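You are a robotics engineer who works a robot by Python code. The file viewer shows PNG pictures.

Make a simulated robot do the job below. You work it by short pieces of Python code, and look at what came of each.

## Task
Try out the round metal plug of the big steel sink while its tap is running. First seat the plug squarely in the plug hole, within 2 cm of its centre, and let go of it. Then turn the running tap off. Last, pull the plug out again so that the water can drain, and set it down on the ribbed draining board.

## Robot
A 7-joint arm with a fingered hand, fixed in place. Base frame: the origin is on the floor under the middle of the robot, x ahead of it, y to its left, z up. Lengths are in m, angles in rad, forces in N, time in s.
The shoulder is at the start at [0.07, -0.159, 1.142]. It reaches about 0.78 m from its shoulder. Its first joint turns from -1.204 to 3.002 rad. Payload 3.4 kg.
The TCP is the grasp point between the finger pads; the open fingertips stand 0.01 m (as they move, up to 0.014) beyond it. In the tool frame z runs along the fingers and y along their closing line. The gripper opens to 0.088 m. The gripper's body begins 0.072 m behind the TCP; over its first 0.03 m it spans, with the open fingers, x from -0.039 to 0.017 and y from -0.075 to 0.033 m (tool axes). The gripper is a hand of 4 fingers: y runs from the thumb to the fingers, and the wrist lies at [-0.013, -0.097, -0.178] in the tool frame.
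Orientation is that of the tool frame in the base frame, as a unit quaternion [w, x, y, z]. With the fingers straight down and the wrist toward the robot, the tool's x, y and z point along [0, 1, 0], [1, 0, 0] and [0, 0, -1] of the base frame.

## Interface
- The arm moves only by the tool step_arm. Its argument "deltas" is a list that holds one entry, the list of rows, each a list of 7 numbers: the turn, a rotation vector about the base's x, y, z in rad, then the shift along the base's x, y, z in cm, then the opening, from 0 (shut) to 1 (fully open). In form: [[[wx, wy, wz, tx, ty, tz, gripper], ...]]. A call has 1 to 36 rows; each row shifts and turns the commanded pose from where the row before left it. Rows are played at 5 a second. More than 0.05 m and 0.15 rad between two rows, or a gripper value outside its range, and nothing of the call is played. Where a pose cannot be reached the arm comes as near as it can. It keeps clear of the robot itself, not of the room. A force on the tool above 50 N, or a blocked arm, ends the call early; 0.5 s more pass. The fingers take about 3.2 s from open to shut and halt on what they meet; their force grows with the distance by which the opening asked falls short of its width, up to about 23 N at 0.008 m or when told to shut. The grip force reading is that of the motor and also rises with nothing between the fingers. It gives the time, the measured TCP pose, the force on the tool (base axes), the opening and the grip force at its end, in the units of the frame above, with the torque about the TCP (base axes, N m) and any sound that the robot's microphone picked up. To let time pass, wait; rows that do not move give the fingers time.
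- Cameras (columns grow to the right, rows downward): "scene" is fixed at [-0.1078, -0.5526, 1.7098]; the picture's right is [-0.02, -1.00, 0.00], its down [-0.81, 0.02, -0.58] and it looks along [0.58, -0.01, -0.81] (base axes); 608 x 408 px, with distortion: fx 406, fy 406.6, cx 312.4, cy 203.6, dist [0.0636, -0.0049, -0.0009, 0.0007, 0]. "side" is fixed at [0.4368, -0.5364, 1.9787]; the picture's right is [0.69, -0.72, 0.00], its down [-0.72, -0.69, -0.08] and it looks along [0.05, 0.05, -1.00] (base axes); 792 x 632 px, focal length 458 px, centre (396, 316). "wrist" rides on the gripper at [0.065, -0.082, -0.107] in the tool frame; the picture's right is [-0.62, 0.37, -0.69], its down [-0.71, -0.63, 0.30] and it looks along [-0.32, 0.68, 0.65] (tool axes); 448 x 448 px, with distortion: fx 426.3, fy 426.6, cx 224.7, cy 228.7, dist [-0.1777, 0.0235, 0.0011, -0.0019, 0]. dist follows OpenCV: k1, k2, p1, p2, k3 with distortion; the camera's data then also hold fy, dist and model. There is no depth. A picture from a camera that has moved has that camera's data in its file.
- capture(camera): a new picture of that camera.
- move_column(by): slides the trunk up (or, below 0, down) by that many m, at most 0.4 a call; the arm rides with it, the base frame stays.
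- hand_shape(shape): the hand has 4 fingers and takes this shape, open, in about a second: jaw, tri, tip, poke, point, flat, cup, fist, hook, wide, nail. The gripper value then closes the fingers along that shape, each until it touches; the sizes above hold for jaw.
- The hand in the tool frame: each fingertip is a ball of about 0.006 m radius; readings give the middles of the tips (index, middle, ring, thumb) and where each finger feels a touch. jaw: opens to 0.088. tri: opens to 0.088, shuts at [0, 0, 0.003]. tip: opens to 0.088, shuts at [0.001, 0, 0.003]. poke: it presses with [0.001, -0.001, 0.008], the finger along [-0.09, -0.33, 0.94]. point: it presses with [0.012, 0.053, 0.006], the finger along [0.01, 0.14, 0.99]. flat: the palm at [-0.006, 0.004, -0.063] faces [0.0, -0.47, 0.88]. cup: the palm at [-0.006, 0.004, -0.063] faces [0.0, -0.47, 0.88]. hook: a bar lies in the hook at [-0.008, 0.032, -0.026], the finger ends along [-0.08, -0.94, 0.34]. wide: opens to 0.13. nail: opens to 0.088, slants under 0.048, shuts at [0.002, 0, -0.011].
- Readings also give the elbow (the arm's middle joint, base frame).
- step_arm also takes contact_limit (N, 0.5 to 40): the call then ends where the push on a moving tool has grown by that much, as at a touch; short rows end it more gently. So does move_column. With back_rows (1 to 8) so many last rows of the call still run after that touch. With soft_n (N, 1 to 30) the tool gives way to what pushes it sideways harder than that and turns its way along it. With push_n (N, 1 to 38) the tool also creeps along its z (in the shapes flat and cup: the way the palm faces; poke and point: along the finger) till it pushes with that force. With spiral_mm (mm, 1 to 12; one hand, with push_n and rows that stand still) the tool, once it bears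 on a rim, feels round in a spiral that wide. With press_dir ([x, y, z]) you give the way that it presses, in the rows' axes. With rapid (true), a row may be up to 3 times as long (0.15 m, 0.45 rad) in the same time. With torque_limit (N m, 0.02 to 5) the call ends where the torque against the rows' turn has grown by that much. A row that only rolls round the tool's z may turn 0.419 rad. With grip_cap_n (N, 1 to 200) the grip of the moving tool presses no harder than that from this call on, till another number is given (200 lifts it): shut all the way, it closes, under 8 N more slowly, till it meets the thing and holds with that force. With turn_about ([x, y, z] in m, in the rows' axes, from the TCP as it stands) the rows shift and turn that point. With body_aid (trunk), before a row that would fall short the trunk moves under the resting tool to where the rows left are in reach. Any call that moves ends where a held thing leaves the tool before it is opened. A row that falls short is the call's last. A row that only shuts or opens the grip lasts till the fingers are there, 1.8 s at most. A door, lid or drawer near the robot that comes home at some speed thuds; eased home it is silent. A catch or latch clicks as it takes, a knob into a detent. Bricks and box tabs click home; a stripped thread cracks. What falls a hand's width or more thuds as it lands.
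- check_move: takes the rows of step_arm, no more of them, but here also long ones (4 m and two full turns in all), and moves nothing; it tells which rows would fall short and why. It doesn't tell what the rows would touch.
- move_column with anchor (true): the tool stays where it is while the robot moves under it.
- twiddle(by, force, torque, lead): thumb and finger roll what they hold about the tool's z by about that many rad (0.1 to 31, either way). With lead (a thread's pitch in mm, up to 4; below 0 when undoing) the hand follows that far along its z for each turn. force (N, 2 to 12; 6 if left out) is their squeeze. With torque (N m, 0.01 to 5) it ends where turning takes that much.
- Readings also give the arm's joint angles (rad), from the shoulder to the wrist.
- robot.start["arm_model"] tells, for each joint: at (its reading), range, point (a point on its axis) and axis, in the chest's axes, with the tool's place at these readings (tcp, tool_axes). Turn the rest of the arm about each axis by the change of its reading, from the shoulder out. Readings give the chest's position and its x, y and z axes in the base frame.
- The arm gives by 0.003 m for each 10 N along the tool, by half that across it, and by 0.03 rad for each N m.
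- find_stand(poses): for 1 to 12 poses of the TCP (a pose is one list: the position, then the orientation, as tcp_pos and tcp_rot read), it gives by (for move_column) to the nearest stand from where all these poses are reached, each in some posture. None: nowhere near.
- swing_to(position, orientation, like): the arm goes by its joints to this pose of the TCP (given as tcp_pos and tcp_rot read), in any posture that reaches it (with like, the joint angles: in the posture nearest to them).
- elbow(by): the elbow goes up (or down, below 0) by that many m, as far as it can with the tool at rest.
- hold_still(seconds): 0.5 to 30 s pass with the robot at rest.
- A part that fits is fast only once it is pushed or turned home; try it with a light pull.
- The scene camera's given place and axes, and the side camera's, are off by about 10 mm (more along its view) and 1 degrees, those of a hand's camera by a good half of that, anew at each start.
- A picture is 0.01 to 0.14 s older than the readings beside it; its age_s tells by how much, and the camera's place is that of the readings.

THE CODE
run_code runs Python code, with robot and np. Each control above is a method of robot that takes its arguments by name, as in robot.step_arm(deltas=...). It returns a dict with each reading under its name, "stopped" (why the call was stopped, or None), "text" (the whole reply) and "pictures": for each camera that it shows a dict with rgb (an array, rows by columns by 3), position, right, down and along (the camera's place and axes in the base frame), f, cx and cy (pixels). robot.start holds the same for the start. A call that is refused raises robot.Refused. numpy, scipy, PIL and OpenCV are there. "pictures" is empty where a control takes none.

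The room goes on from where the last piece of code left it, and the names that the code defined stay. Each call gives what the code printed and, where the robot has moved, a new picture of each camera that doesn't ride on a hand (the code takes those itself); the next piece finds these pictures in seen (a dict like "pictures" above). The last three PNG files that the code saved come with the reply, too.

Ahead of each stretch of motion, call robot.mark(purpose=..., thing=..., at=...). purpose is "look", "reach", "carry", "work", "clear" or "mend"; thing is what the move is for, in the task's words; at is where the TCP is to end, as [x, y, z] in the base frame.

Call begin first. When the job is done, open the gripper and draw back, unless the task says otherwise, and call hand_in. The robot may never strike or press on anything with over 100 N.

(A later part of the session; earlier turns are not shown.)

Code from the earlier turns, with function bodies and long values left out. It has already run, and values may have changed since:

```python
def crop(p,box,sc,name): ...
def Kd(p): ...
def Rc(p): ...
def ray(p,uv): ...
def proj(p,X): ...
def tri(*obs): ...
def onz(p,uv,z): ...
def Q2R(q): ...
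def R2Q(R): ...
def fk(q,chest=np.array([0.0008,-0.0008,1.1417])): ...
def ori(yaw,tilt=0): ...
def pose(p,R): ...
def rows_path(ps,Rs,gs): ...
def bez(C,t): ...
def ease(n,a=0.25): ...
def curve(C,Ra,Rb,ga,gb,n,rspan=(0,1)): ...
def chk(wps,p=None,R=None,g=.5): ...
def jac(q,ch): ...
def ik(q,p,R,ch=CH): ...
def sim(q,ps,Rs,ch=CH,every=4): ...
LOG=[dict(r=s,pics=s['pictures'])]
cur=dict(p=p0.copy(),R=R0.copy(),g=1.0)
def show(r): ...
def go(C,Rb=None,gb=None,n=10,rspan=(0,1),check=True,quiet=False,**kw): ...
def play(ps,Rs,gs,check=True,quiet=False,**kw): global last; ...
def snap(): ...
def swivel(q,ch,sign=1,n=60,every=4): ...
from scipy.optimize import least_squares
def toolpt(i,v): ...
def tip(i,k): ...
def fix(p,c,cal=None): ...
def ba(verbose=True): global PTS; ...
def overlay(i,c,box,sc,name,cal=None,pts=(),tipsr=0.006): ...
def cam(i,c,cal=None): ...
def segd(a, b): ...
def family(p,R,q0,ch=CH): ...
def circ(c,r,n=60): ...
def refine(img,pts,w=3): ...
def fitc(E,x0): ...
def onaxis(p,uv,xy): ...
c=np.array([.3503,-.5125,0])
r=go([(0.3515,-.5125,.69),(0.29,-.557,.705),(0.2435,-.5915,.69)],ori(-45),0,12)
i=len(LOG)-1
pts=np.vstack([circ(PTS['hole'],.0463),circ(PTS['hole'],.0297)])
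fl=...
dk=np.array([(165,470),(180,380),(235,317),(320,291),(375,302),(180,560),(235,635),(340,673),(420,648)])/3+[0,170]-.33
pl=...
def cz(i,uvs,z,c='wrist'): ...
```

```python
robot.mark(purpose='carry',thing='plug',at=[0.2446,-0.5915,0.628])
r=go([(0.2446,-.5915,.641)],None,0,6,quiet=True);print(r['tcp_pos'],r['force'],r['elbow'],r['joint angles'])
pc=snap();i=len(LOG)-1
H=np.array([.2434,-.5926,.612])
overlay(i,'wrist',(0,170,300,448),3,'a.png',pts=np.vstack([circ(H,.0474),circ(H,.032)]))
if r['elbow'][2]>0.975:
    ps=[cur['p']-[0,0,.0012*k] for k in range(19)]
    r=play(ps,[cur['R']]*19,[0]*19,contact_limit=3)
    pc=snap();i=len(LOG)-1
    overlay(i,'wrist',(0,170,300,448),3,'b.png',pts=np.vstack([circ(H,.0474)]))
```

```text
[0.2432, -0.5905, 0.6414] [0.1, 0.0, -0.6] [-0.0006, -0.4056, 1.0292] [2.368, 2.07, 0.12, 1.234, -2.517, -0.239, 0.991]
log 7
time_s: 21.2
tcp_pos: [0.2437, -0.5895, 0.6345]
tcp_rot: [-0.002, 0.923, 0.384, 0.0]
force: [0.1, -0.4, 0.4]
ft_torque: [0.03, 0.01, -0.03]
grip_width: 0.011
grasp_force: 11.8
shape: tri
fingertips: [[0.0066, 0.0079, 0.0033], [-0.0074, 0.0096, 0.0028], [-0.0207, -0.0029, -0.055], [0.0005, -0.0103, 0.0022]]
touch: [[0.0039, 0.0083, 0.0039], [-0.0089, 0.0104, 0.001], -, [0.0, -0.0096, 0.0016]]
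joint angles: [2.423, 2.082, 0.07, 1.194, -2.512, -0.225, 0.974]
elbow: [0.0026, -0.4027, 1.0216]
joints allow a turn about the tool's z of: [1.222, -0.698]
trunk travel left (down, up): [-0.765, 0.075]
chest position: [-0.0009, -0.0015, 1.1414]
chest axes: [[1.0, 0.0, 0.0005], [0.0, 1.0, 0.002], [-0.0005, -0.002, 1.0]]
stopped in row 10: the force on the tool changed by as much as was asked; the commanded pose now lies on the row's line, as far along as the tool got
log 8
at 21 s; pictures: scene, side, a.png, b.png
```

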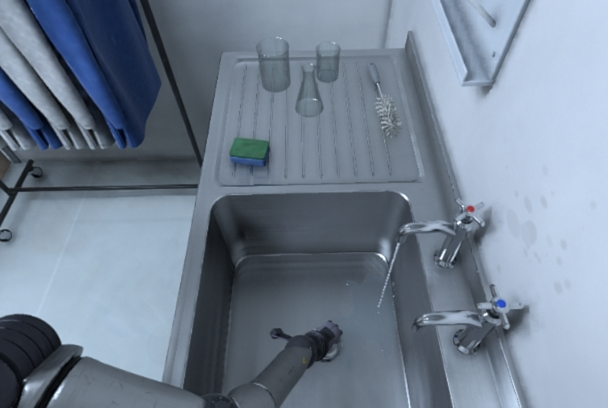

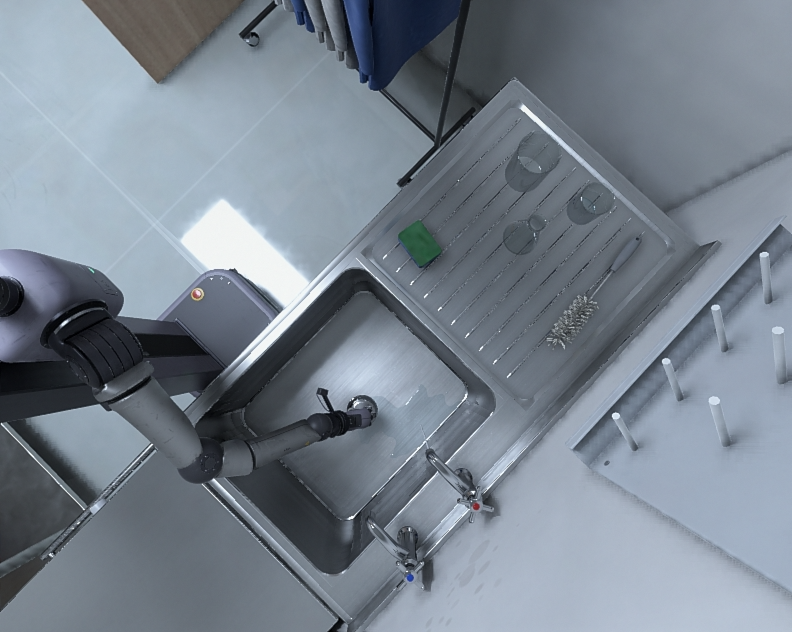

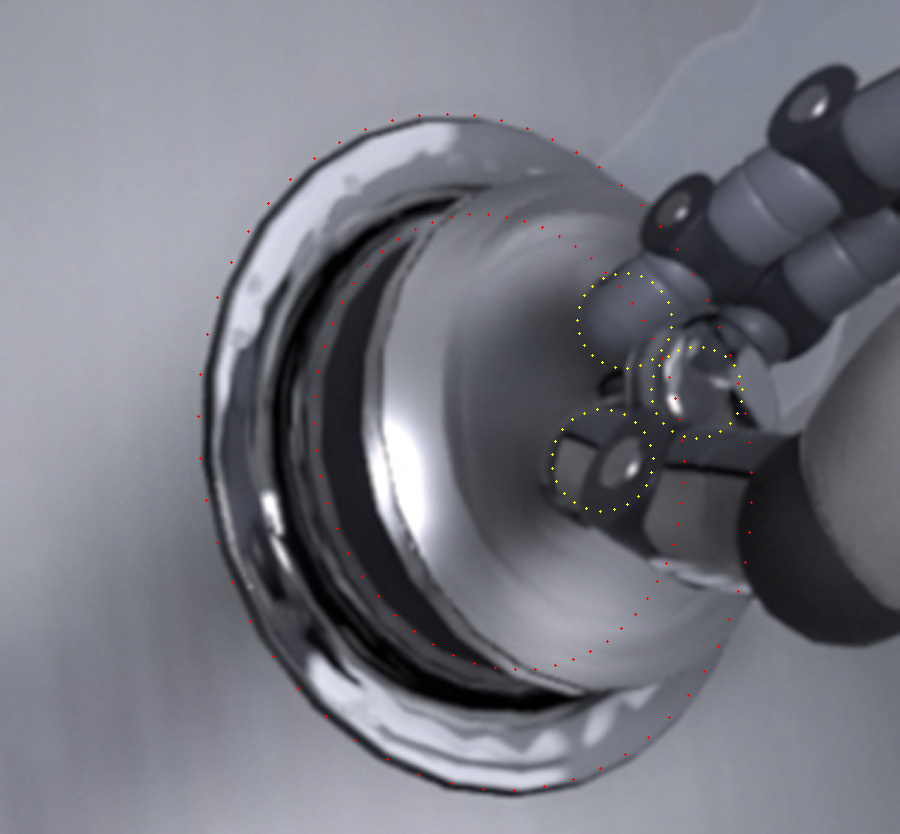

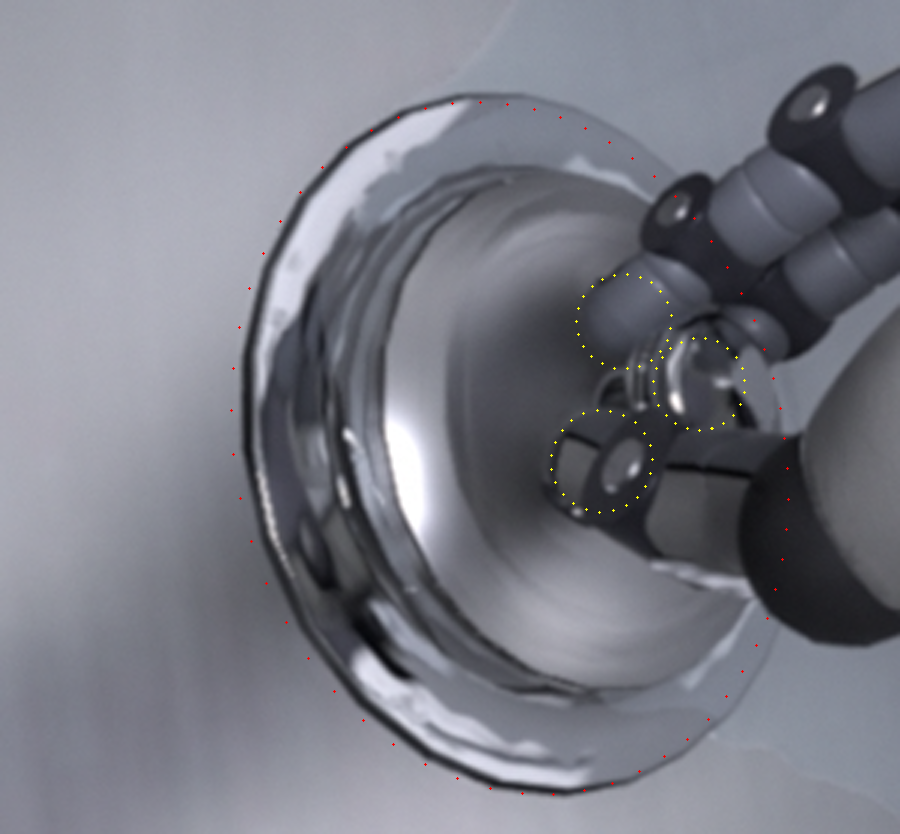

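```python
cur.update(p=np.array([0.2446,-0.5915,0.6345]),R=ori(-45))
robot.mark(purpose='clear',thing='plug',at=[0.2446,-0.5915,0.6345])
r=robot.step_arm(deltas=[[[0,0,0,0,0,0,.45]]]);last=r;cur['g']=.45;show(r)
pc=snap();i=len(LOG)-1
overlay(i,'wrist',(0,170,300,448),3,'a.png',pts=np.vstack([circ(H,.0474),circ(H+[0,0,.0076],.0346)]))
crop(pc['scene'],(440,185,500,245),14,'b.png')
crop(pc['side'],(445,472,505,532),14,'c.png')
```

```text
time_s: 22.9
tcp_pos: [0.2432, -0.5899, 0.6343]
tcp_rot: [0.0, 0.923, 0.384, 0.001]
force: [-0.8, -0.7, -0.2]
mean force: [0.0, 0.0, 0.61]
ft_torque: [-0.05, -0.01, -0.04]
grip_width: 0.0405
grasp_force: 0.0
shape: tri
fingertips: [[0.0073, 0.0255, 0.0027], [-0.0084, 0.0271, 0.0026], [-0.0206, -0.0065, -0.047], [-0.0003, -0.025, 0.002]]
touch: [-, [-0.011, 0.0275, 0.0103], -, -]
joint angles: [2.421, 2.084, 0.075, 1.196, -2.517, -0.225, 0.974]
elbow: [0.0016, -0.4033, 1.0219]
joints allow a turn about the tool's z of: [1.222, -0.698]
trunk travel left (down, up): [-0.765, 0.075]
chest position: [-0.0011, -0.0013, 1.1414]
chest axes: [[1.0, 0.0, 0.0006], [0.0, 1.0, 0.0018], [-0.0006, -0.0018, 1.0]]
log 9
at 23 s; pictures: scene, side, a.png, b.png, c.png
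```

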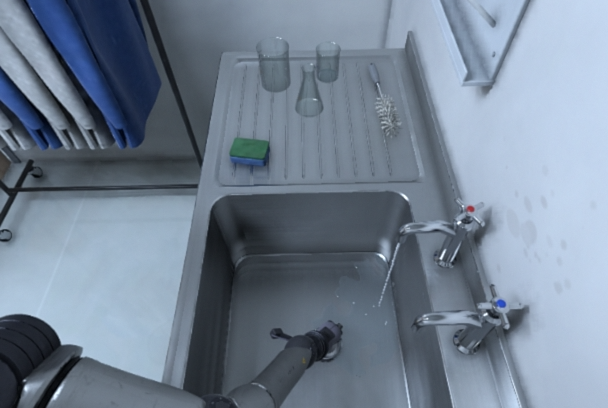

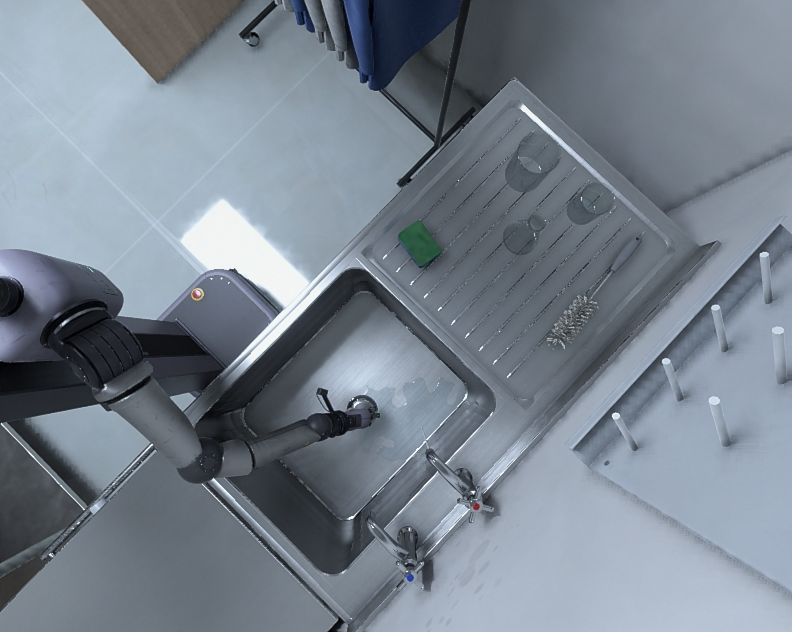

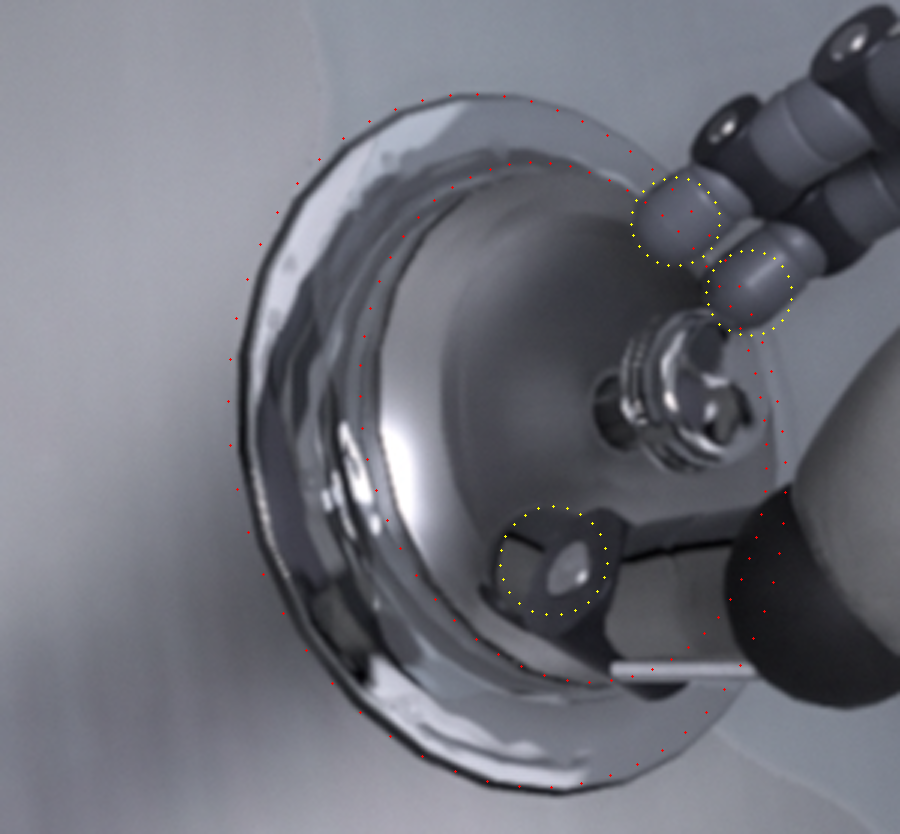

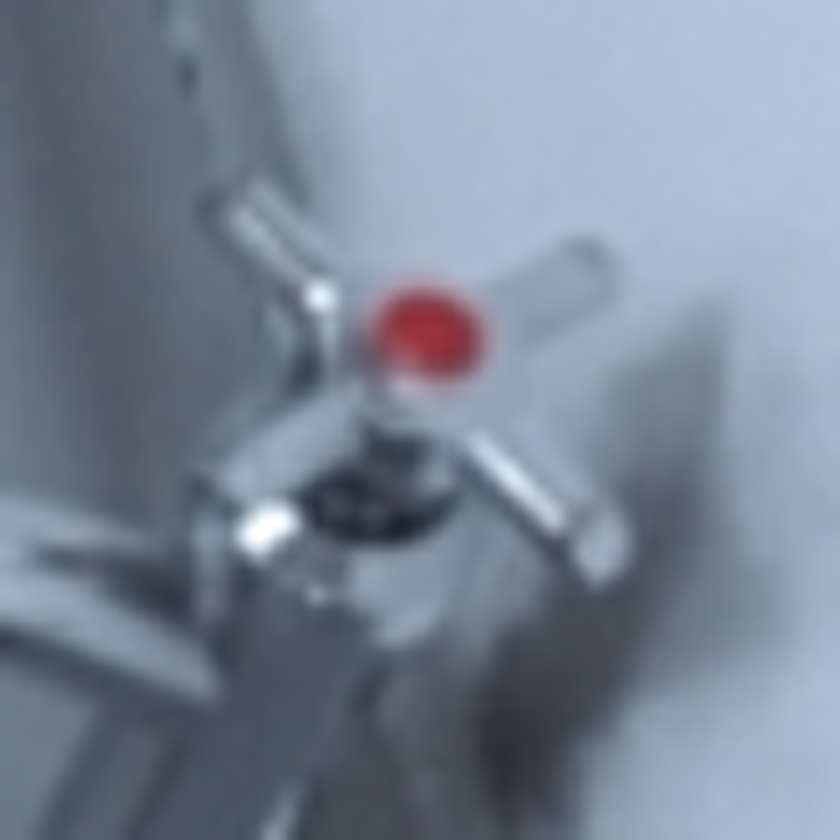

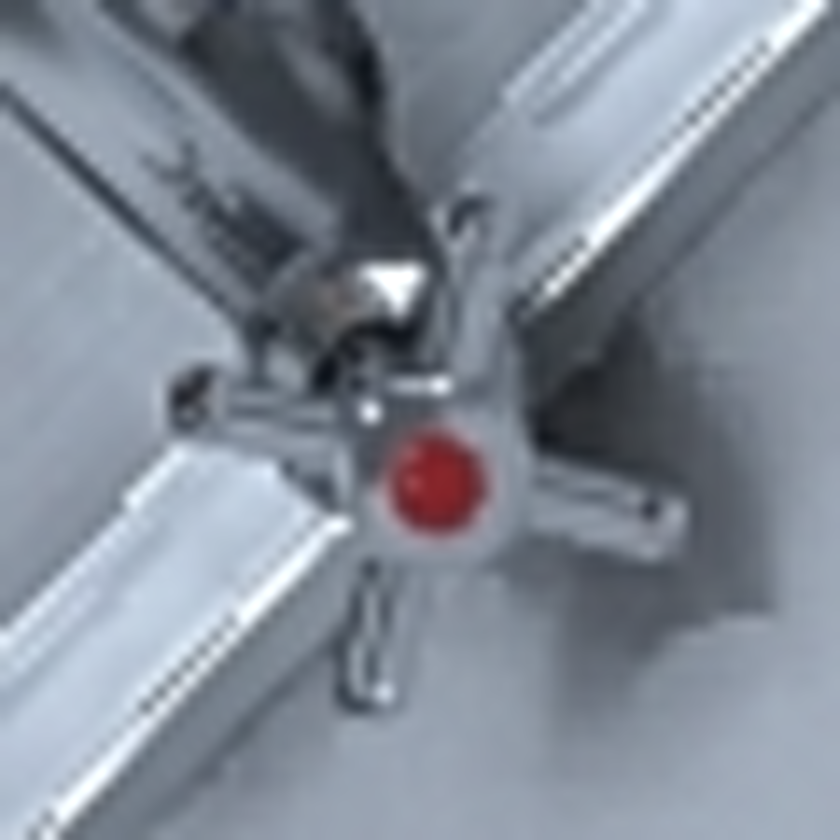

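```python
f1=lambda u:(440+u[0]/14-.46,185+u[1]/14-.46);f2=lambda u:(445+u[0]/14-.46,472+u[1]/14-.46)
A=[]
for a,b in [((243,205),(470,215)),((590,268),(660,520)),((598,548),(370,688)),((228,482),(195,402))]:
    X,e=tri((cam(9,'scene'),f1(a)),(cam(9,'side'),f2(b)));A.append(X);print(X,e)
A=np.array(A);TC=A.mean(0);print(TC,np.degrees(np.arctan2(*(A-TC)[:,1::-1].T)),np.linalg.norm((A-TC)[:,:2],axis=1))
print('cap',tri((cam(9,'scene'),f1((428,333))),(cam(9,'side'),f2((435,483)))))
for uv in [(403,228),(412,223),(425,221),(440,221),(452,224)]:
    o,v=ray(cam(0,'scene'),uv);print('spout',o+v*(0.3327+.007-o[0])/v[0])
PT=np.array([0.012,0.052,0.0])
def fing(ang,r=.027,dz=-.004): return TC+[r*np.cos(np.radians(ang)),r*np.sin(np.radians(ang)),dz]
for yaw,tilt in [(-72,14),(-65,15),(-72,20)]:
    RT=ori(yaw,tilt)
    pre=fing(160,dz=.055)+[-.005,.02,0]-RT@PT
    ps,Rs,gs=curve([cur['p'],(0.2446,-.5915,.95),(0.2446,-.58,1.16),(0.26,-.66,1.15),pre],cur['R'],RT,.45,1,21,rspan=(.3,1))
    print(yaw,tilt,pre)
    q=sim(last['joint angles'],ps,Rs,every=3)
    ps2=[fing(a)-RT@PT for a in range(160,10,-20)]
    sim(q,ps2,[RT]*len(ps2))
    print(robot.check_move(deltas=[rows_path(ps+ps2,Rs+[RT]*len(ps2),gs+[1]*len(ps2))])['text'])
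```

```text
[ 0.3607 -0.8354  1.0763] [0.0016, 0.0016]
[ 0.3494 -0.8803  1.0758] [0.0001, 0.0001]
[ 0.3054 -0.8684  1.0753] [0.0009, 0.0009]
[ 0.3166 -0.8244  1.0758] [0.0004, 0.0004]
[ 0.333  -0.8521  1.0758] [  31.1523  -59.8882 -149.4918  120.6173] [0.0324 0.0326 0.0321 0.0322]
cap (array([ 0.3328, -0.8517,  1.0854]), [0.0001, 0.0001])
spout [ 0.3397 -0.7437  1.0132]
spout [ 0.3397 -0.7582  1.0305]
spout [ 0.3397 -0.7821  1.0365]
spout [ 0.3397 -0.8113  1.0352]
spout [ 0.3397 -0.8375  1.0235]
-72 14 [ 0.2757 -0.7786  1.1182]
[ 0.245 -0.591  0.669] [ 2.21  2.03  0.26  1.33 -2.49 -0.27  1.02] el [-0.008 -0.412  1.05 ] wr [ 0.167 -0.532  0.847]
[ 0.245 -0.591  0.77 ] [ 1.63  2.07  0.9   1.64 -2.26 -0.42  0.89] el [-0.042 -0.415  1.118] wr [ 0.167 -0.531  0.948]
[ 0.245 -0.593  0.891] [ 1.47  2.24  1.36  1.88 -2.08 -0.71  0.76] el [-0.081 -0.395  1.151] wr [ 0.169 -0.522  1.065]
[ 0.248 -0.602  1.011] [ 1.44  2.29  1.73  1.94 -1.98 -1.02  0.78] el [-0.09  -0.388  1.168] wr [ 0.176 -0.512  1.178]
[ 0.256 -0.649  1.118] [ 1.37  2.14  2.08  1.69 -1.95 -1.26  0.71] el [-0.053 -0.408  1.182] wr [ 0.191 -0.541  1.277]
[ 0.271 -0.746  1.126] [ 1.28  1.88  2.2   1.19 -2.08 -1.18  0.56] el [ 0.016 -0.432  1.176] wr [ 0.214 -0.624  1.278]
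[ 0.276 -0.779  1.118] [ 1.26  1.76  2.27  0.98 -2.15 -1.13  0.49] el [ 0.047 -0.437  1.169] wr [ 0.221 -0.652  1.267]
[ 0.311 -0.781  1.059] [ 1.23  1.7   2.09  0.96 -2.12 -0.98  0.62] el [ 0.063 -0.439  1.16 ] wr [ 0.256 -0.655  1.208]
[ 0.331 -0.799  1.059] [ 1.31  1.51  2.22  0.69 -2.25 -0.98  0.46] el [ 0.112 -0.436  1.149] wr [ 0.277 -0.672  1.208]
every row is in reach
fingertips at the last pose, as now bent (base frame): [[0.345, -0.82, 1.062], [0.332, -0.824, 1.061], [0.305, -0.788, 1.101], [0.323, -0.774, 1.049]]
-65 15 [ 0.2706 -0.7825  1.1174]
[ 0.245 -0.591  0.669] [ 2.21  2.03  0.26  1.33 -2.49 -0.27  1.02] el [-0.008 -0.412  1.05 ] wr [ 0.167 -0.532  0.847]
[ 0.245 -0.591  0.771] [ 1.63  2.07  0.9   1.64 -2.26 -0.42  0.88] el [-0.042 -0.415  1.118] wr [ 0.167 -0.531  0.949]
[ 0.245 -0.593  0.892] [ 1.46  2.24  1.36  1.87 -2.06 -0.7   0.73] el [-0.082 -0.394  1.153] wr [ 0.167 -0.523  1.066]
[ 0.247 -0.602  1.012] [ 1.43  2.3   1.73  1.93 -1.94 -0.98  0.71] el [-0.093 -0.385  1.17 ] wr [ 0.17  -0.515  1.178]
[ 0.256 -0.651  1.119] [ 1.36  2.16  2.07  1.67 -1.88 -1.19  0.6 ] el [-0.059 -0.405  1.183] wr [ 0.18  -0.548  1.277]
[ 0.267 -0.749  1.126] [ 1.29  1.91  2.17  1.17 -1.96 -1.09  0.41] el [ 0.006 -0.43   1.177] wr [ 0.196 -0.632  1.275]
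[ 0.271 -0.782  1.117] [ 1.28  1.8   2.23  0.96 -2.   -1.04  0.32] el [ 0.036 -0.436  1.171] wr [ 0.2   -0.661  1.264]
[ 0.306 -0.785  1.058] [ 1.25  1.75  2.03  0.94 -1.97 -0.88  0.45] el [ 0.052 -0.438  1.162] wr [ 0.235 -0.664  1.205]
[ 0.326 -0.802  1.058] [ 1.32  1.56  2.17  0.68 -2.07 -0.9   0.28] el [ 0.101 -0.438  1.151] wr [ 0.256 -0.681  1.205]
every row is in reach
fingertips at the last pose, as now bent (base frame): [[0.343, -0.822, 1.061], [0.33, -0.827, 1.061], [0.299, -0.794, 1.1], [0.315, -0.779, 1.048]]
-72 20 [ 0.2762 -0.7801  1.113 ]
[ 0.245 -0.591  0.669] [ 2.21  2.03  0.26  1.33 -2.49 -0.27  1.02] el [-0.008 -0.412  1.05 ] wr [ 0.167 -0.532  0.847]
[ 0.245 -0.591  0.77 ] [ 1.63  2.07  0.9   1.64 -2.26 -0.42  0.89] el [-0.042 -0.415  1.118] wr [ 0.167 -0.531  0.948]
[ 0.245 -0.593  0.891] [ 1.48  2.25  1.35  1.89 -2.11 -0.71  0.78] el [-0.083 -0.394  1.15 ] wr [ 0.168 -0.52   1.064]
[ 0.248 -0.602  1.011] [ 1.46  2.31  1.71  1.97 -2.04 -1.    0.81] el [-0.095 -0.384  1.165] wr [ 0.172 -0.506  1.173]
[ 0.257 -0.65   1.118] [ 1.4   2.17  2.03  1.75 -2.02 -1.2   0.75] el [-0.062 -0.404  1.179] wr [ 0.187 -0.532  1.268]
[ 0.272 -0.747  1.122] [ 1.34  1.94  2.08  1.31 -2.13 -1.07  0.67] el [-0.002 -0.428  1.174] wr [ 0.21  -0.612  1.26 ]
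[ 0.276 -0.78   1.113] [ 1.32  1.85  2.08  1.13 -2.17 -1.    0.64] el [ 0.022 -0.434  1.169] wr [ 0.217 -0.64   1.247]
[ 0.311 -0.783  1.054] [ 1.3   1.78  1.92  1.09 -2.2  -0.87  0.8 ] el [ 0.043 -0.438  1.16 ] wr [ 0.252 -0.642  1.188]
[ 0.332 -0.8    1.054] [ 1.32  1.63  1.98  0.87 -2.22 -0.85  0.68] el [ 0.082 -0.439  1.151] wr [ 0.273 -0.66   1.188]
every row is in reach
fingertips at the last pose, as now bent (base frame): [[0.346, -0.821, 1.059], [0.332, -0.825, 1.059], [0.305, -0.785, 1.094], [0.324, -0.777, 1.041]]
at 26 s; pictures: scene, side
```

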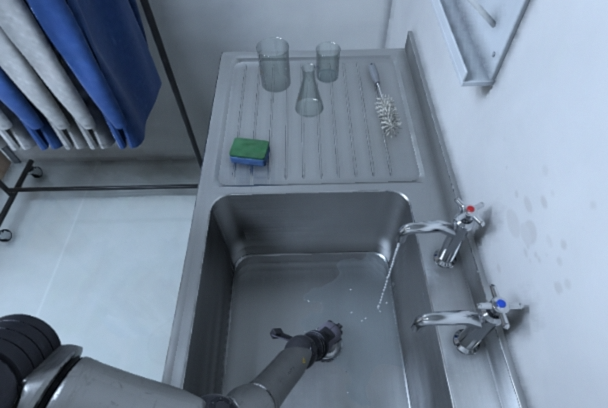

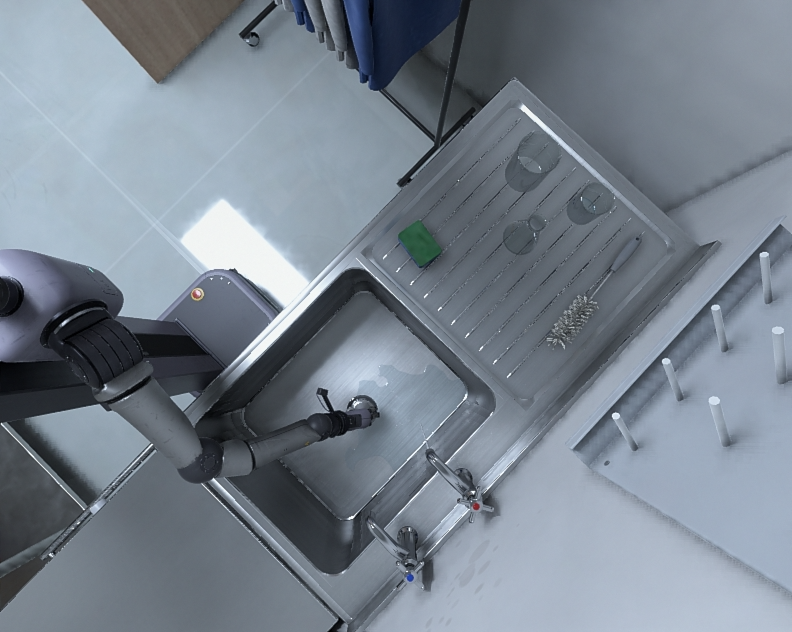

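```python
RT=ori(-70,13)
pre=fing(163,dz=.05)+[-.003,.012,0]-RT@PT
robot.mark(purpose='reach',thing='running tap',at=[float(x) for x in fing(163)-RT@PT])
r=go([(0.2446,-.5915,.95),(0.2446,-.59,1.16),(0.26,-.67,1.15),pre],RT,1,20,rspan=(.3,1),check=False)
r=robot.hand_shape(shape='point');last=r;show(r)
pc=snap();i=len(LOG)-1
def cross(a): return np.array([TC+[r*np.cos(np.radians(a+90*k)),r*np.sin(np.radians(a+90*k)),0] for k in range(4) for r in np.linspace(.012,.0323,6)])
overlay(i,'wrist',(0,0,448,448),2,'a.png',pts=np.vstack([cross(30.6),PTS['red']]))
overlay(i,'scene',(380,130,520,270),6,'b.png',pts=cross(30.6))
overlay(i,'side',(400,440,520,560),7,'c.png',pts=cross(30.6))
```

```text
time_s: 31.0
tcp_pos: [0.2749, -0.7885, 1.1122]
tcp_rot: [0.11, 0.978, 0.174, 0.019]
force: [-0.2, -0.2, 0.6]
ft_torque: [0.0, 0.01, -0.01]
grip_width: 0.0854
grasp_force: 0.0
shape: tri
fingertips: [[0.0071, 0.0491, 0.0024], [-0.0073, 0.0501, 0.004], [-0.0213, -0.0064, -0.0455], [0.0008, -0.0499, 0.001]]
joint angles: [1.285, 1.717, 2.304, 0.901, -2.142, -1.129, 0.382]
elbow: [0.0557, -0.439, 1.1659]
joints allow a turn about the tool's z of: [0.873, -0.524]
trunk travel left (down, up): [-0.765, 0.075]
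chest position: [-0.0007, -0.0019, 1.1414]
chest axes: [[1.0, 0.0, 0.0003], [0.0, 1.0, 0.0024], [-0.0003, -0.0024, 1.0]]
time_s: 32.6
tcp_pos: [0.2749, -0.7887, 1.1125]
tcp_rot: [0.11, 0.978, 0.174, 0.019]
force: [-1.1, -0.6, -0.2]
ft_torque: [0.04, 0.03, 0.03]
grip_width: 0.0002
grasp_force: 0.0
shape: point
fingertips: [[0.0118, 0.0545, -0.0004], [-0.0083, -0.0075, -0.0434], [-0.0209, -0.0081, -0.047], [0.0152, 0.0287, -0.0224]]
joint angles: [1.285, 1.716, 2.306, 0.901, -2.143, -1.129, 0.38]
elbow: [0.0557, -0.439, 1.1659]
trunk travel left (down, up): [-0.765, 0.075]
chest position: [-0.0007, -0.0019, 1.1414]
chest axes: [[1.0, 0.0, 0.0003], [0.0, 1.0, 0.0023], [-0.0003, -0.0023, 1.0]]
log 10
at 33 s; pictures: scene, side, a.png, b.png, c.png
```

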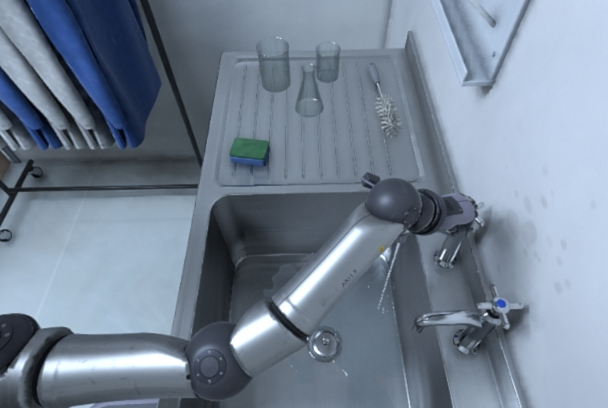

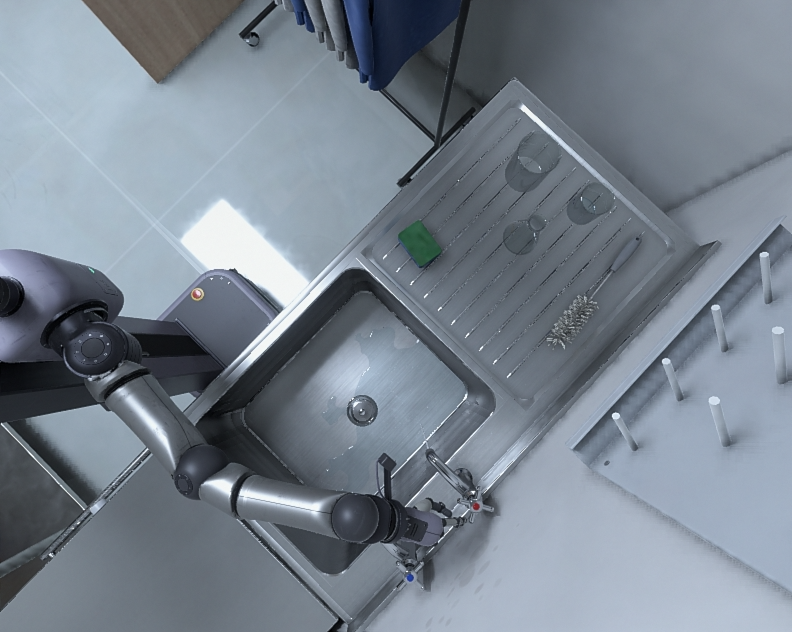

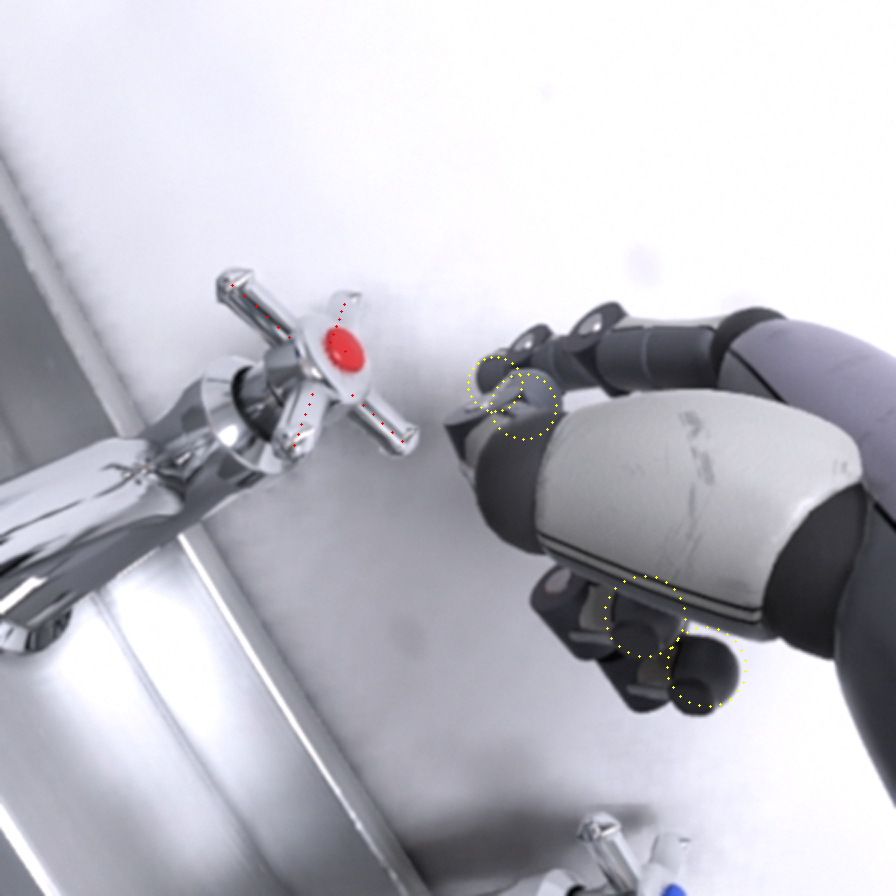

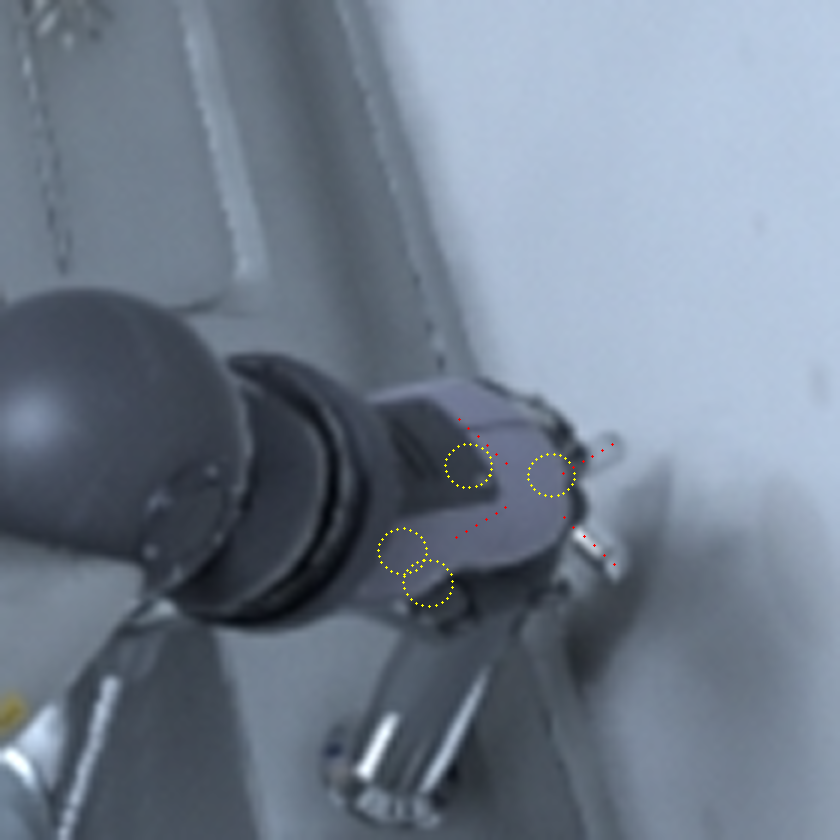

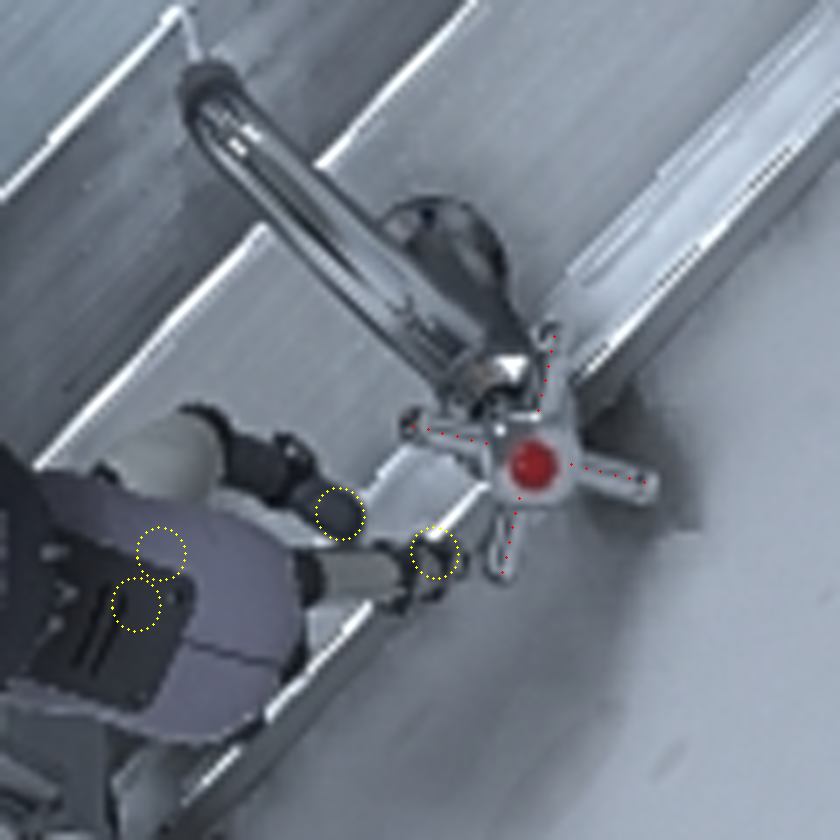

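```python
PT=np.array([0.0118,0.0535,0.0]);off=cur['p']-np.array(last['tcp_pos']);print(off)
def tcpf(a,r=.027,dz=-.004): return fing(a,r,dz)-RT@PT+off
def fstate():
    t=Q2R(last['tcp_rot'])@np.array(last['fingertips'][0])+last['tcp_pos']-TC;print('finger ang %.1f r %.4f dz %.4f'%(np.degrees(np.arctan2(t[1],t[0])),np.hypot(*t[:2]),t[2]))
robot.mark(purpose='reach',thing='running tap',at=[float(x) for x in tcpf(158)])
r=go([tcpf(162,dz=.025),tcpf(158)],None,1,7,quiet=True);print(r['force'],r['stopped'],r.get('touch'));fstate()
if not r['stopped'] and np.linalg.norm(r['force'])<3:
    robot.mark(purpose='work',thing='running tap',at=[float(x) for x in tcpf(109)])
    angs=[158,153,148]+list(np.linspace(144,109,11));ps=[tcpf(a) for a in angs]
    r=play(ps,[RT]*len(ps),[1]*len(ps),contact_limit=10);fstate()
pc=snap();i=len(LOG)-1
overlay(i,'wrist',(90,80,370,360),3,'a.png',pts=np.vstack([cross(0),PTS['red']]))
overlay(i,'scene',(360,170,520,330),5,'b.png',pts=cross(0),tipsr=0)
overlay(i,'side',(400,410,530,540),7,'c.png',pts=cross(0))
```

```text
[ 0.0007 -0.      0.0016]
[-0.4, 0.5, 0.4] None None
finger ang 159.3 r 0.0291 dz -0.0029
time_s: 37.9
tcp_pos: [0.2858, -0.784, 1.0613]
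tcp_rot: [0.108, 0.981, 0.159, 0.02]
force: [-4.4, -5.5, 0.3]
ft_torque: [0.06, -0.13, -0.39]
grip_width: 0.0002
grasp_force: 0.0
shape: point
fingertips: [[0.0109, 0.0533, -0.0004], [-0.008, -0.0057, -0.0474], [-0.0215, -0.0076, -0.052], [0.015, 0.0255, -0.0233]]
touch: [[0.0148, 0.0513, -0.0055], -, -, -]
joint angles: [1.243, 1.775, 2.058, 0.995, -2.044, -0.981, 0.581]
elbow: [0.0428, -0.4371, 1.1645]
joints allow a turn about the tool's z of: [1.047, -0.698]
trunk travel left (down, up): [-0.765, 0.075]
chest position: [-0.0012, -0.0036, 1.1422]
chest axes: [[1.0, 0.0003, 0.0014], [-0.0003, 1.0, 0.0036], [-0.0014, -0.0036, 1.0]]
stopped in row 13: the force on the tool changed by as much as was asked; the commanded pose now lies on the row's line, as far along as the tool got
finger ang 132.6 r 0.0303 dz -0.0024
log 11
at 38 s; pictures: scene, side, a.png, b.png, c.png
```

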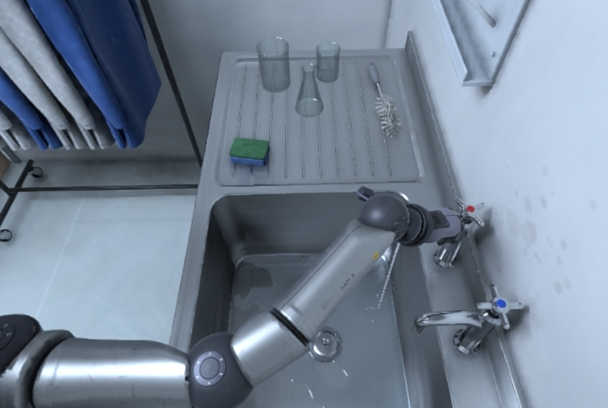

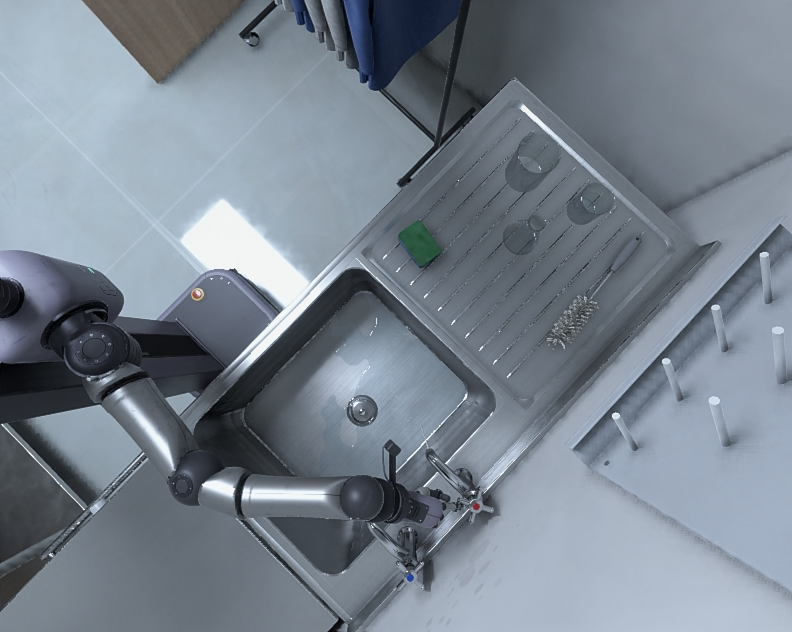

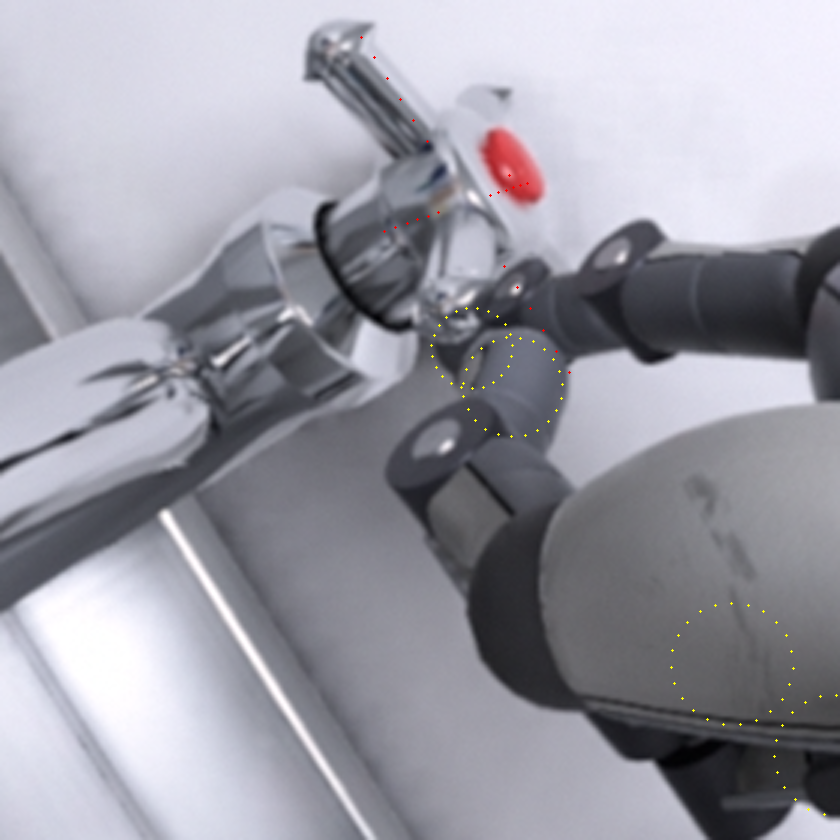

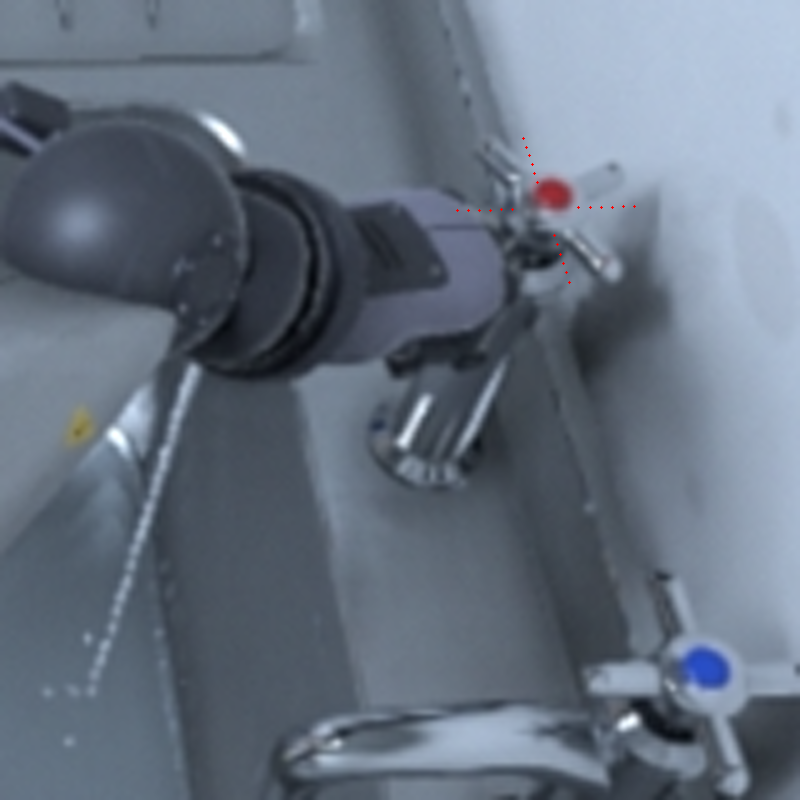

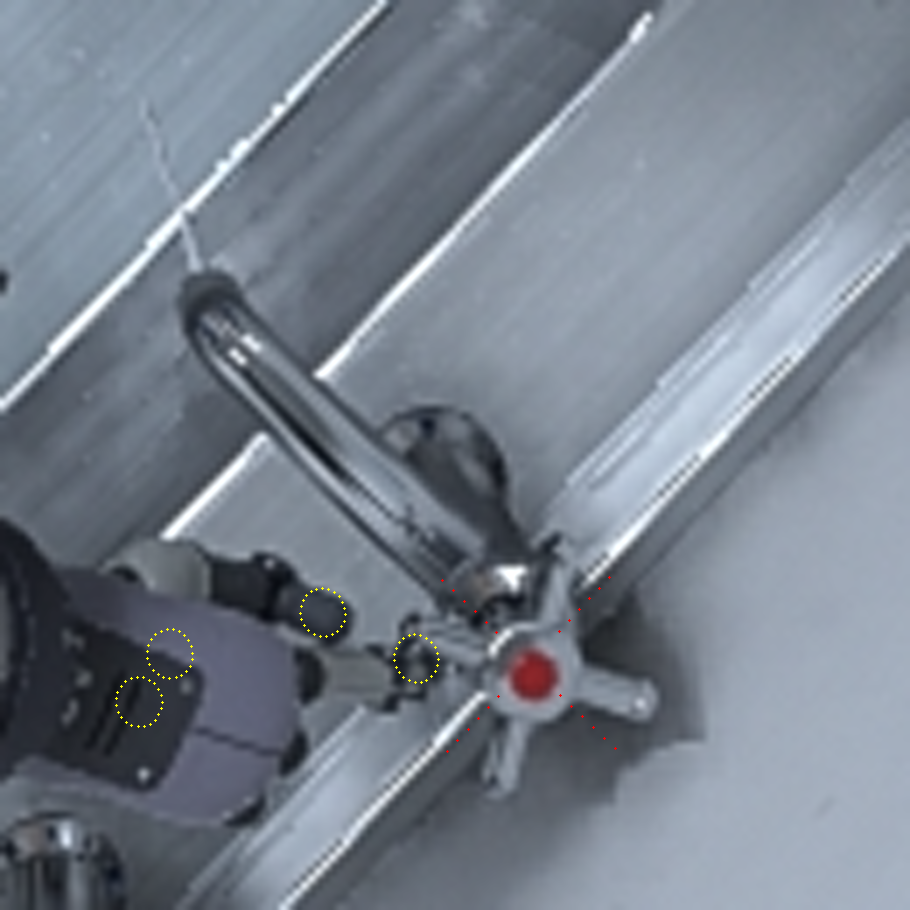

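```python
def cmdpos(R):
    c=robot.check_move(deltas=[[[0,0,0,0,0,0,cur['g']]]]);T=np.array(c['fingertips at the last pose, as now bent (base frame)'])
    return (T-np.array(last['fingertips'])@R.T).mean(0)
cp=cmdpos(RT);print(cp,tcpf(116),tcpf(112.5),cp-off+RT@PT-TC)
if np.linalg.norm(cp-tcpf(115))<.003:
    cur.update(p=cp,R=RT)
    end=TC+[.002,.026,-.004]-RT@PT+off
    robot.mark(purpose='work',thing='running tap',at=[float(x) for x in end])
    ps=[cp+(end-cp)*t for t in np.linspace(0,1,11)]
    r=play(ps,[RT]*len(ps),[1]*len(ps),check=False,contact_limit=12);fstate()
    pc=snap();i=len(LOG)-1
    overlay(i,'wrist',(90,80,370,360),3,'a.png',pts=np.vstack([cross(0),PTS['red']]))
    overlay(i,'scene',(360,170,520,330),5,'b.png',pts=cross(0),tipsr=0)
    overlay(i,'side',(400,410,530,540),7,'c.png',pts=cross(0))
```

```text
[ 0.2893 -0.782   1.0603] [ 0.293  -0.783   1.0614] [ 0.2945 -0.7823  1.0614] [-0.0156  0.0253 -0.0051]
at 41 s; pictures: scene, side
```

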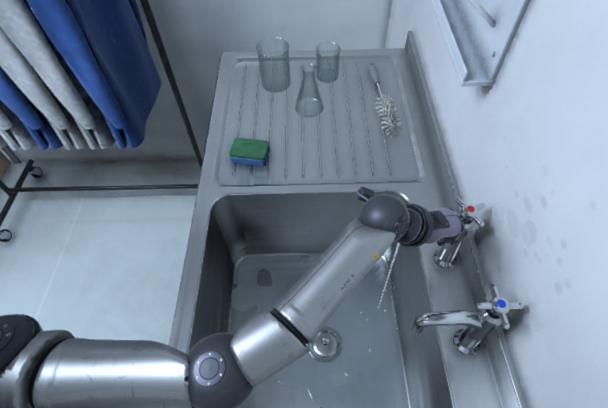

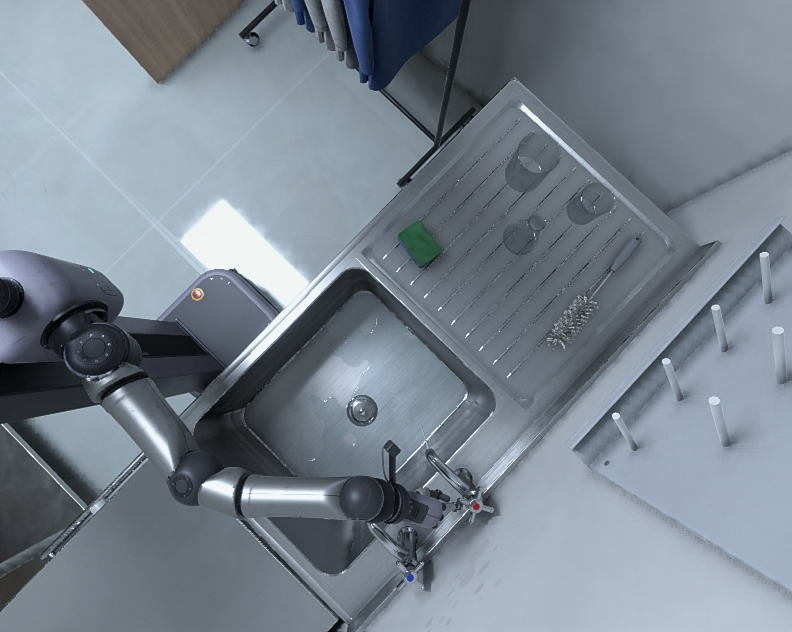

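```python
cp=np.array([0.289,-0.7825,1.0614]);cur.update(p=cp,R=RT)
end=TC+[.002,.026,-.004]-RT@PT+off
robot.mark(purpose='work',thing='running tap',at=[float(x) for x in end])
ps=[cp+(end-cp)*t for t in np.linspace(0,1,11)]
r=play(ps,[RT]*len(ps),[1]*len(ps),check=False,contact_limit=12);fstate()
def tapviews():
    pc=snap();i=len(LOG)-1
    overlay(i,'wrist',(90,80,370,360),3,'a.png',pts=np.vstack([cross(0),PTS['red']]))
    overlay(i,'scene',(360,170,520,330),5,'b.png',pts=cross(0),tipsr=0)
    overlay(i,'side',(400,410,530,540),7,'c.png',pts=cross(0))
tapviews()
```

```text
time_s: 43.6
tcp_pos: [0.2981, -0.7841, 1.0593]
tcp_rot: [0.11, 0.981, 0.159, 0.018]
force: [-12.6, -0.6, -1.3]
ft_torque: [0.06, -0.15, -0.53]
grip_width: 0.0808
grasp_force: 0.1
shape: point
fingertips: [[0.011, 0.0482, 0.0021], [-0.008, -0.0057, -0.0474], [-0.0215, -0.0076, -0.052], [0.015, 0.0255, -0.0233]]
touch: [[0.0161, 0.0512, -0.0024], -, -, -]
joint angles: [1.25, 1.717, 2.089, 0.949, -2.091, -0.997, 0.576]
elbow: [0.0608, -0.4372, 1.1589]
joints allow a turn about the tool's z of: [0.873, -0.698]
trunk travel left (down, up): [-0.765, 0.075]
chest position: [-0.0037, -0.0027, 1.1423]
chest axes: [[1.0, 0.0, 0.0034], [0.0, 1.0, 0.0026], [-0.0034, -0.0026, 1.0]]
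finger ang 109.8 r 0.0281 dz -0.0079
log 12
at 44 s; pictures: scene, side, a.png, b.png, c.png
```

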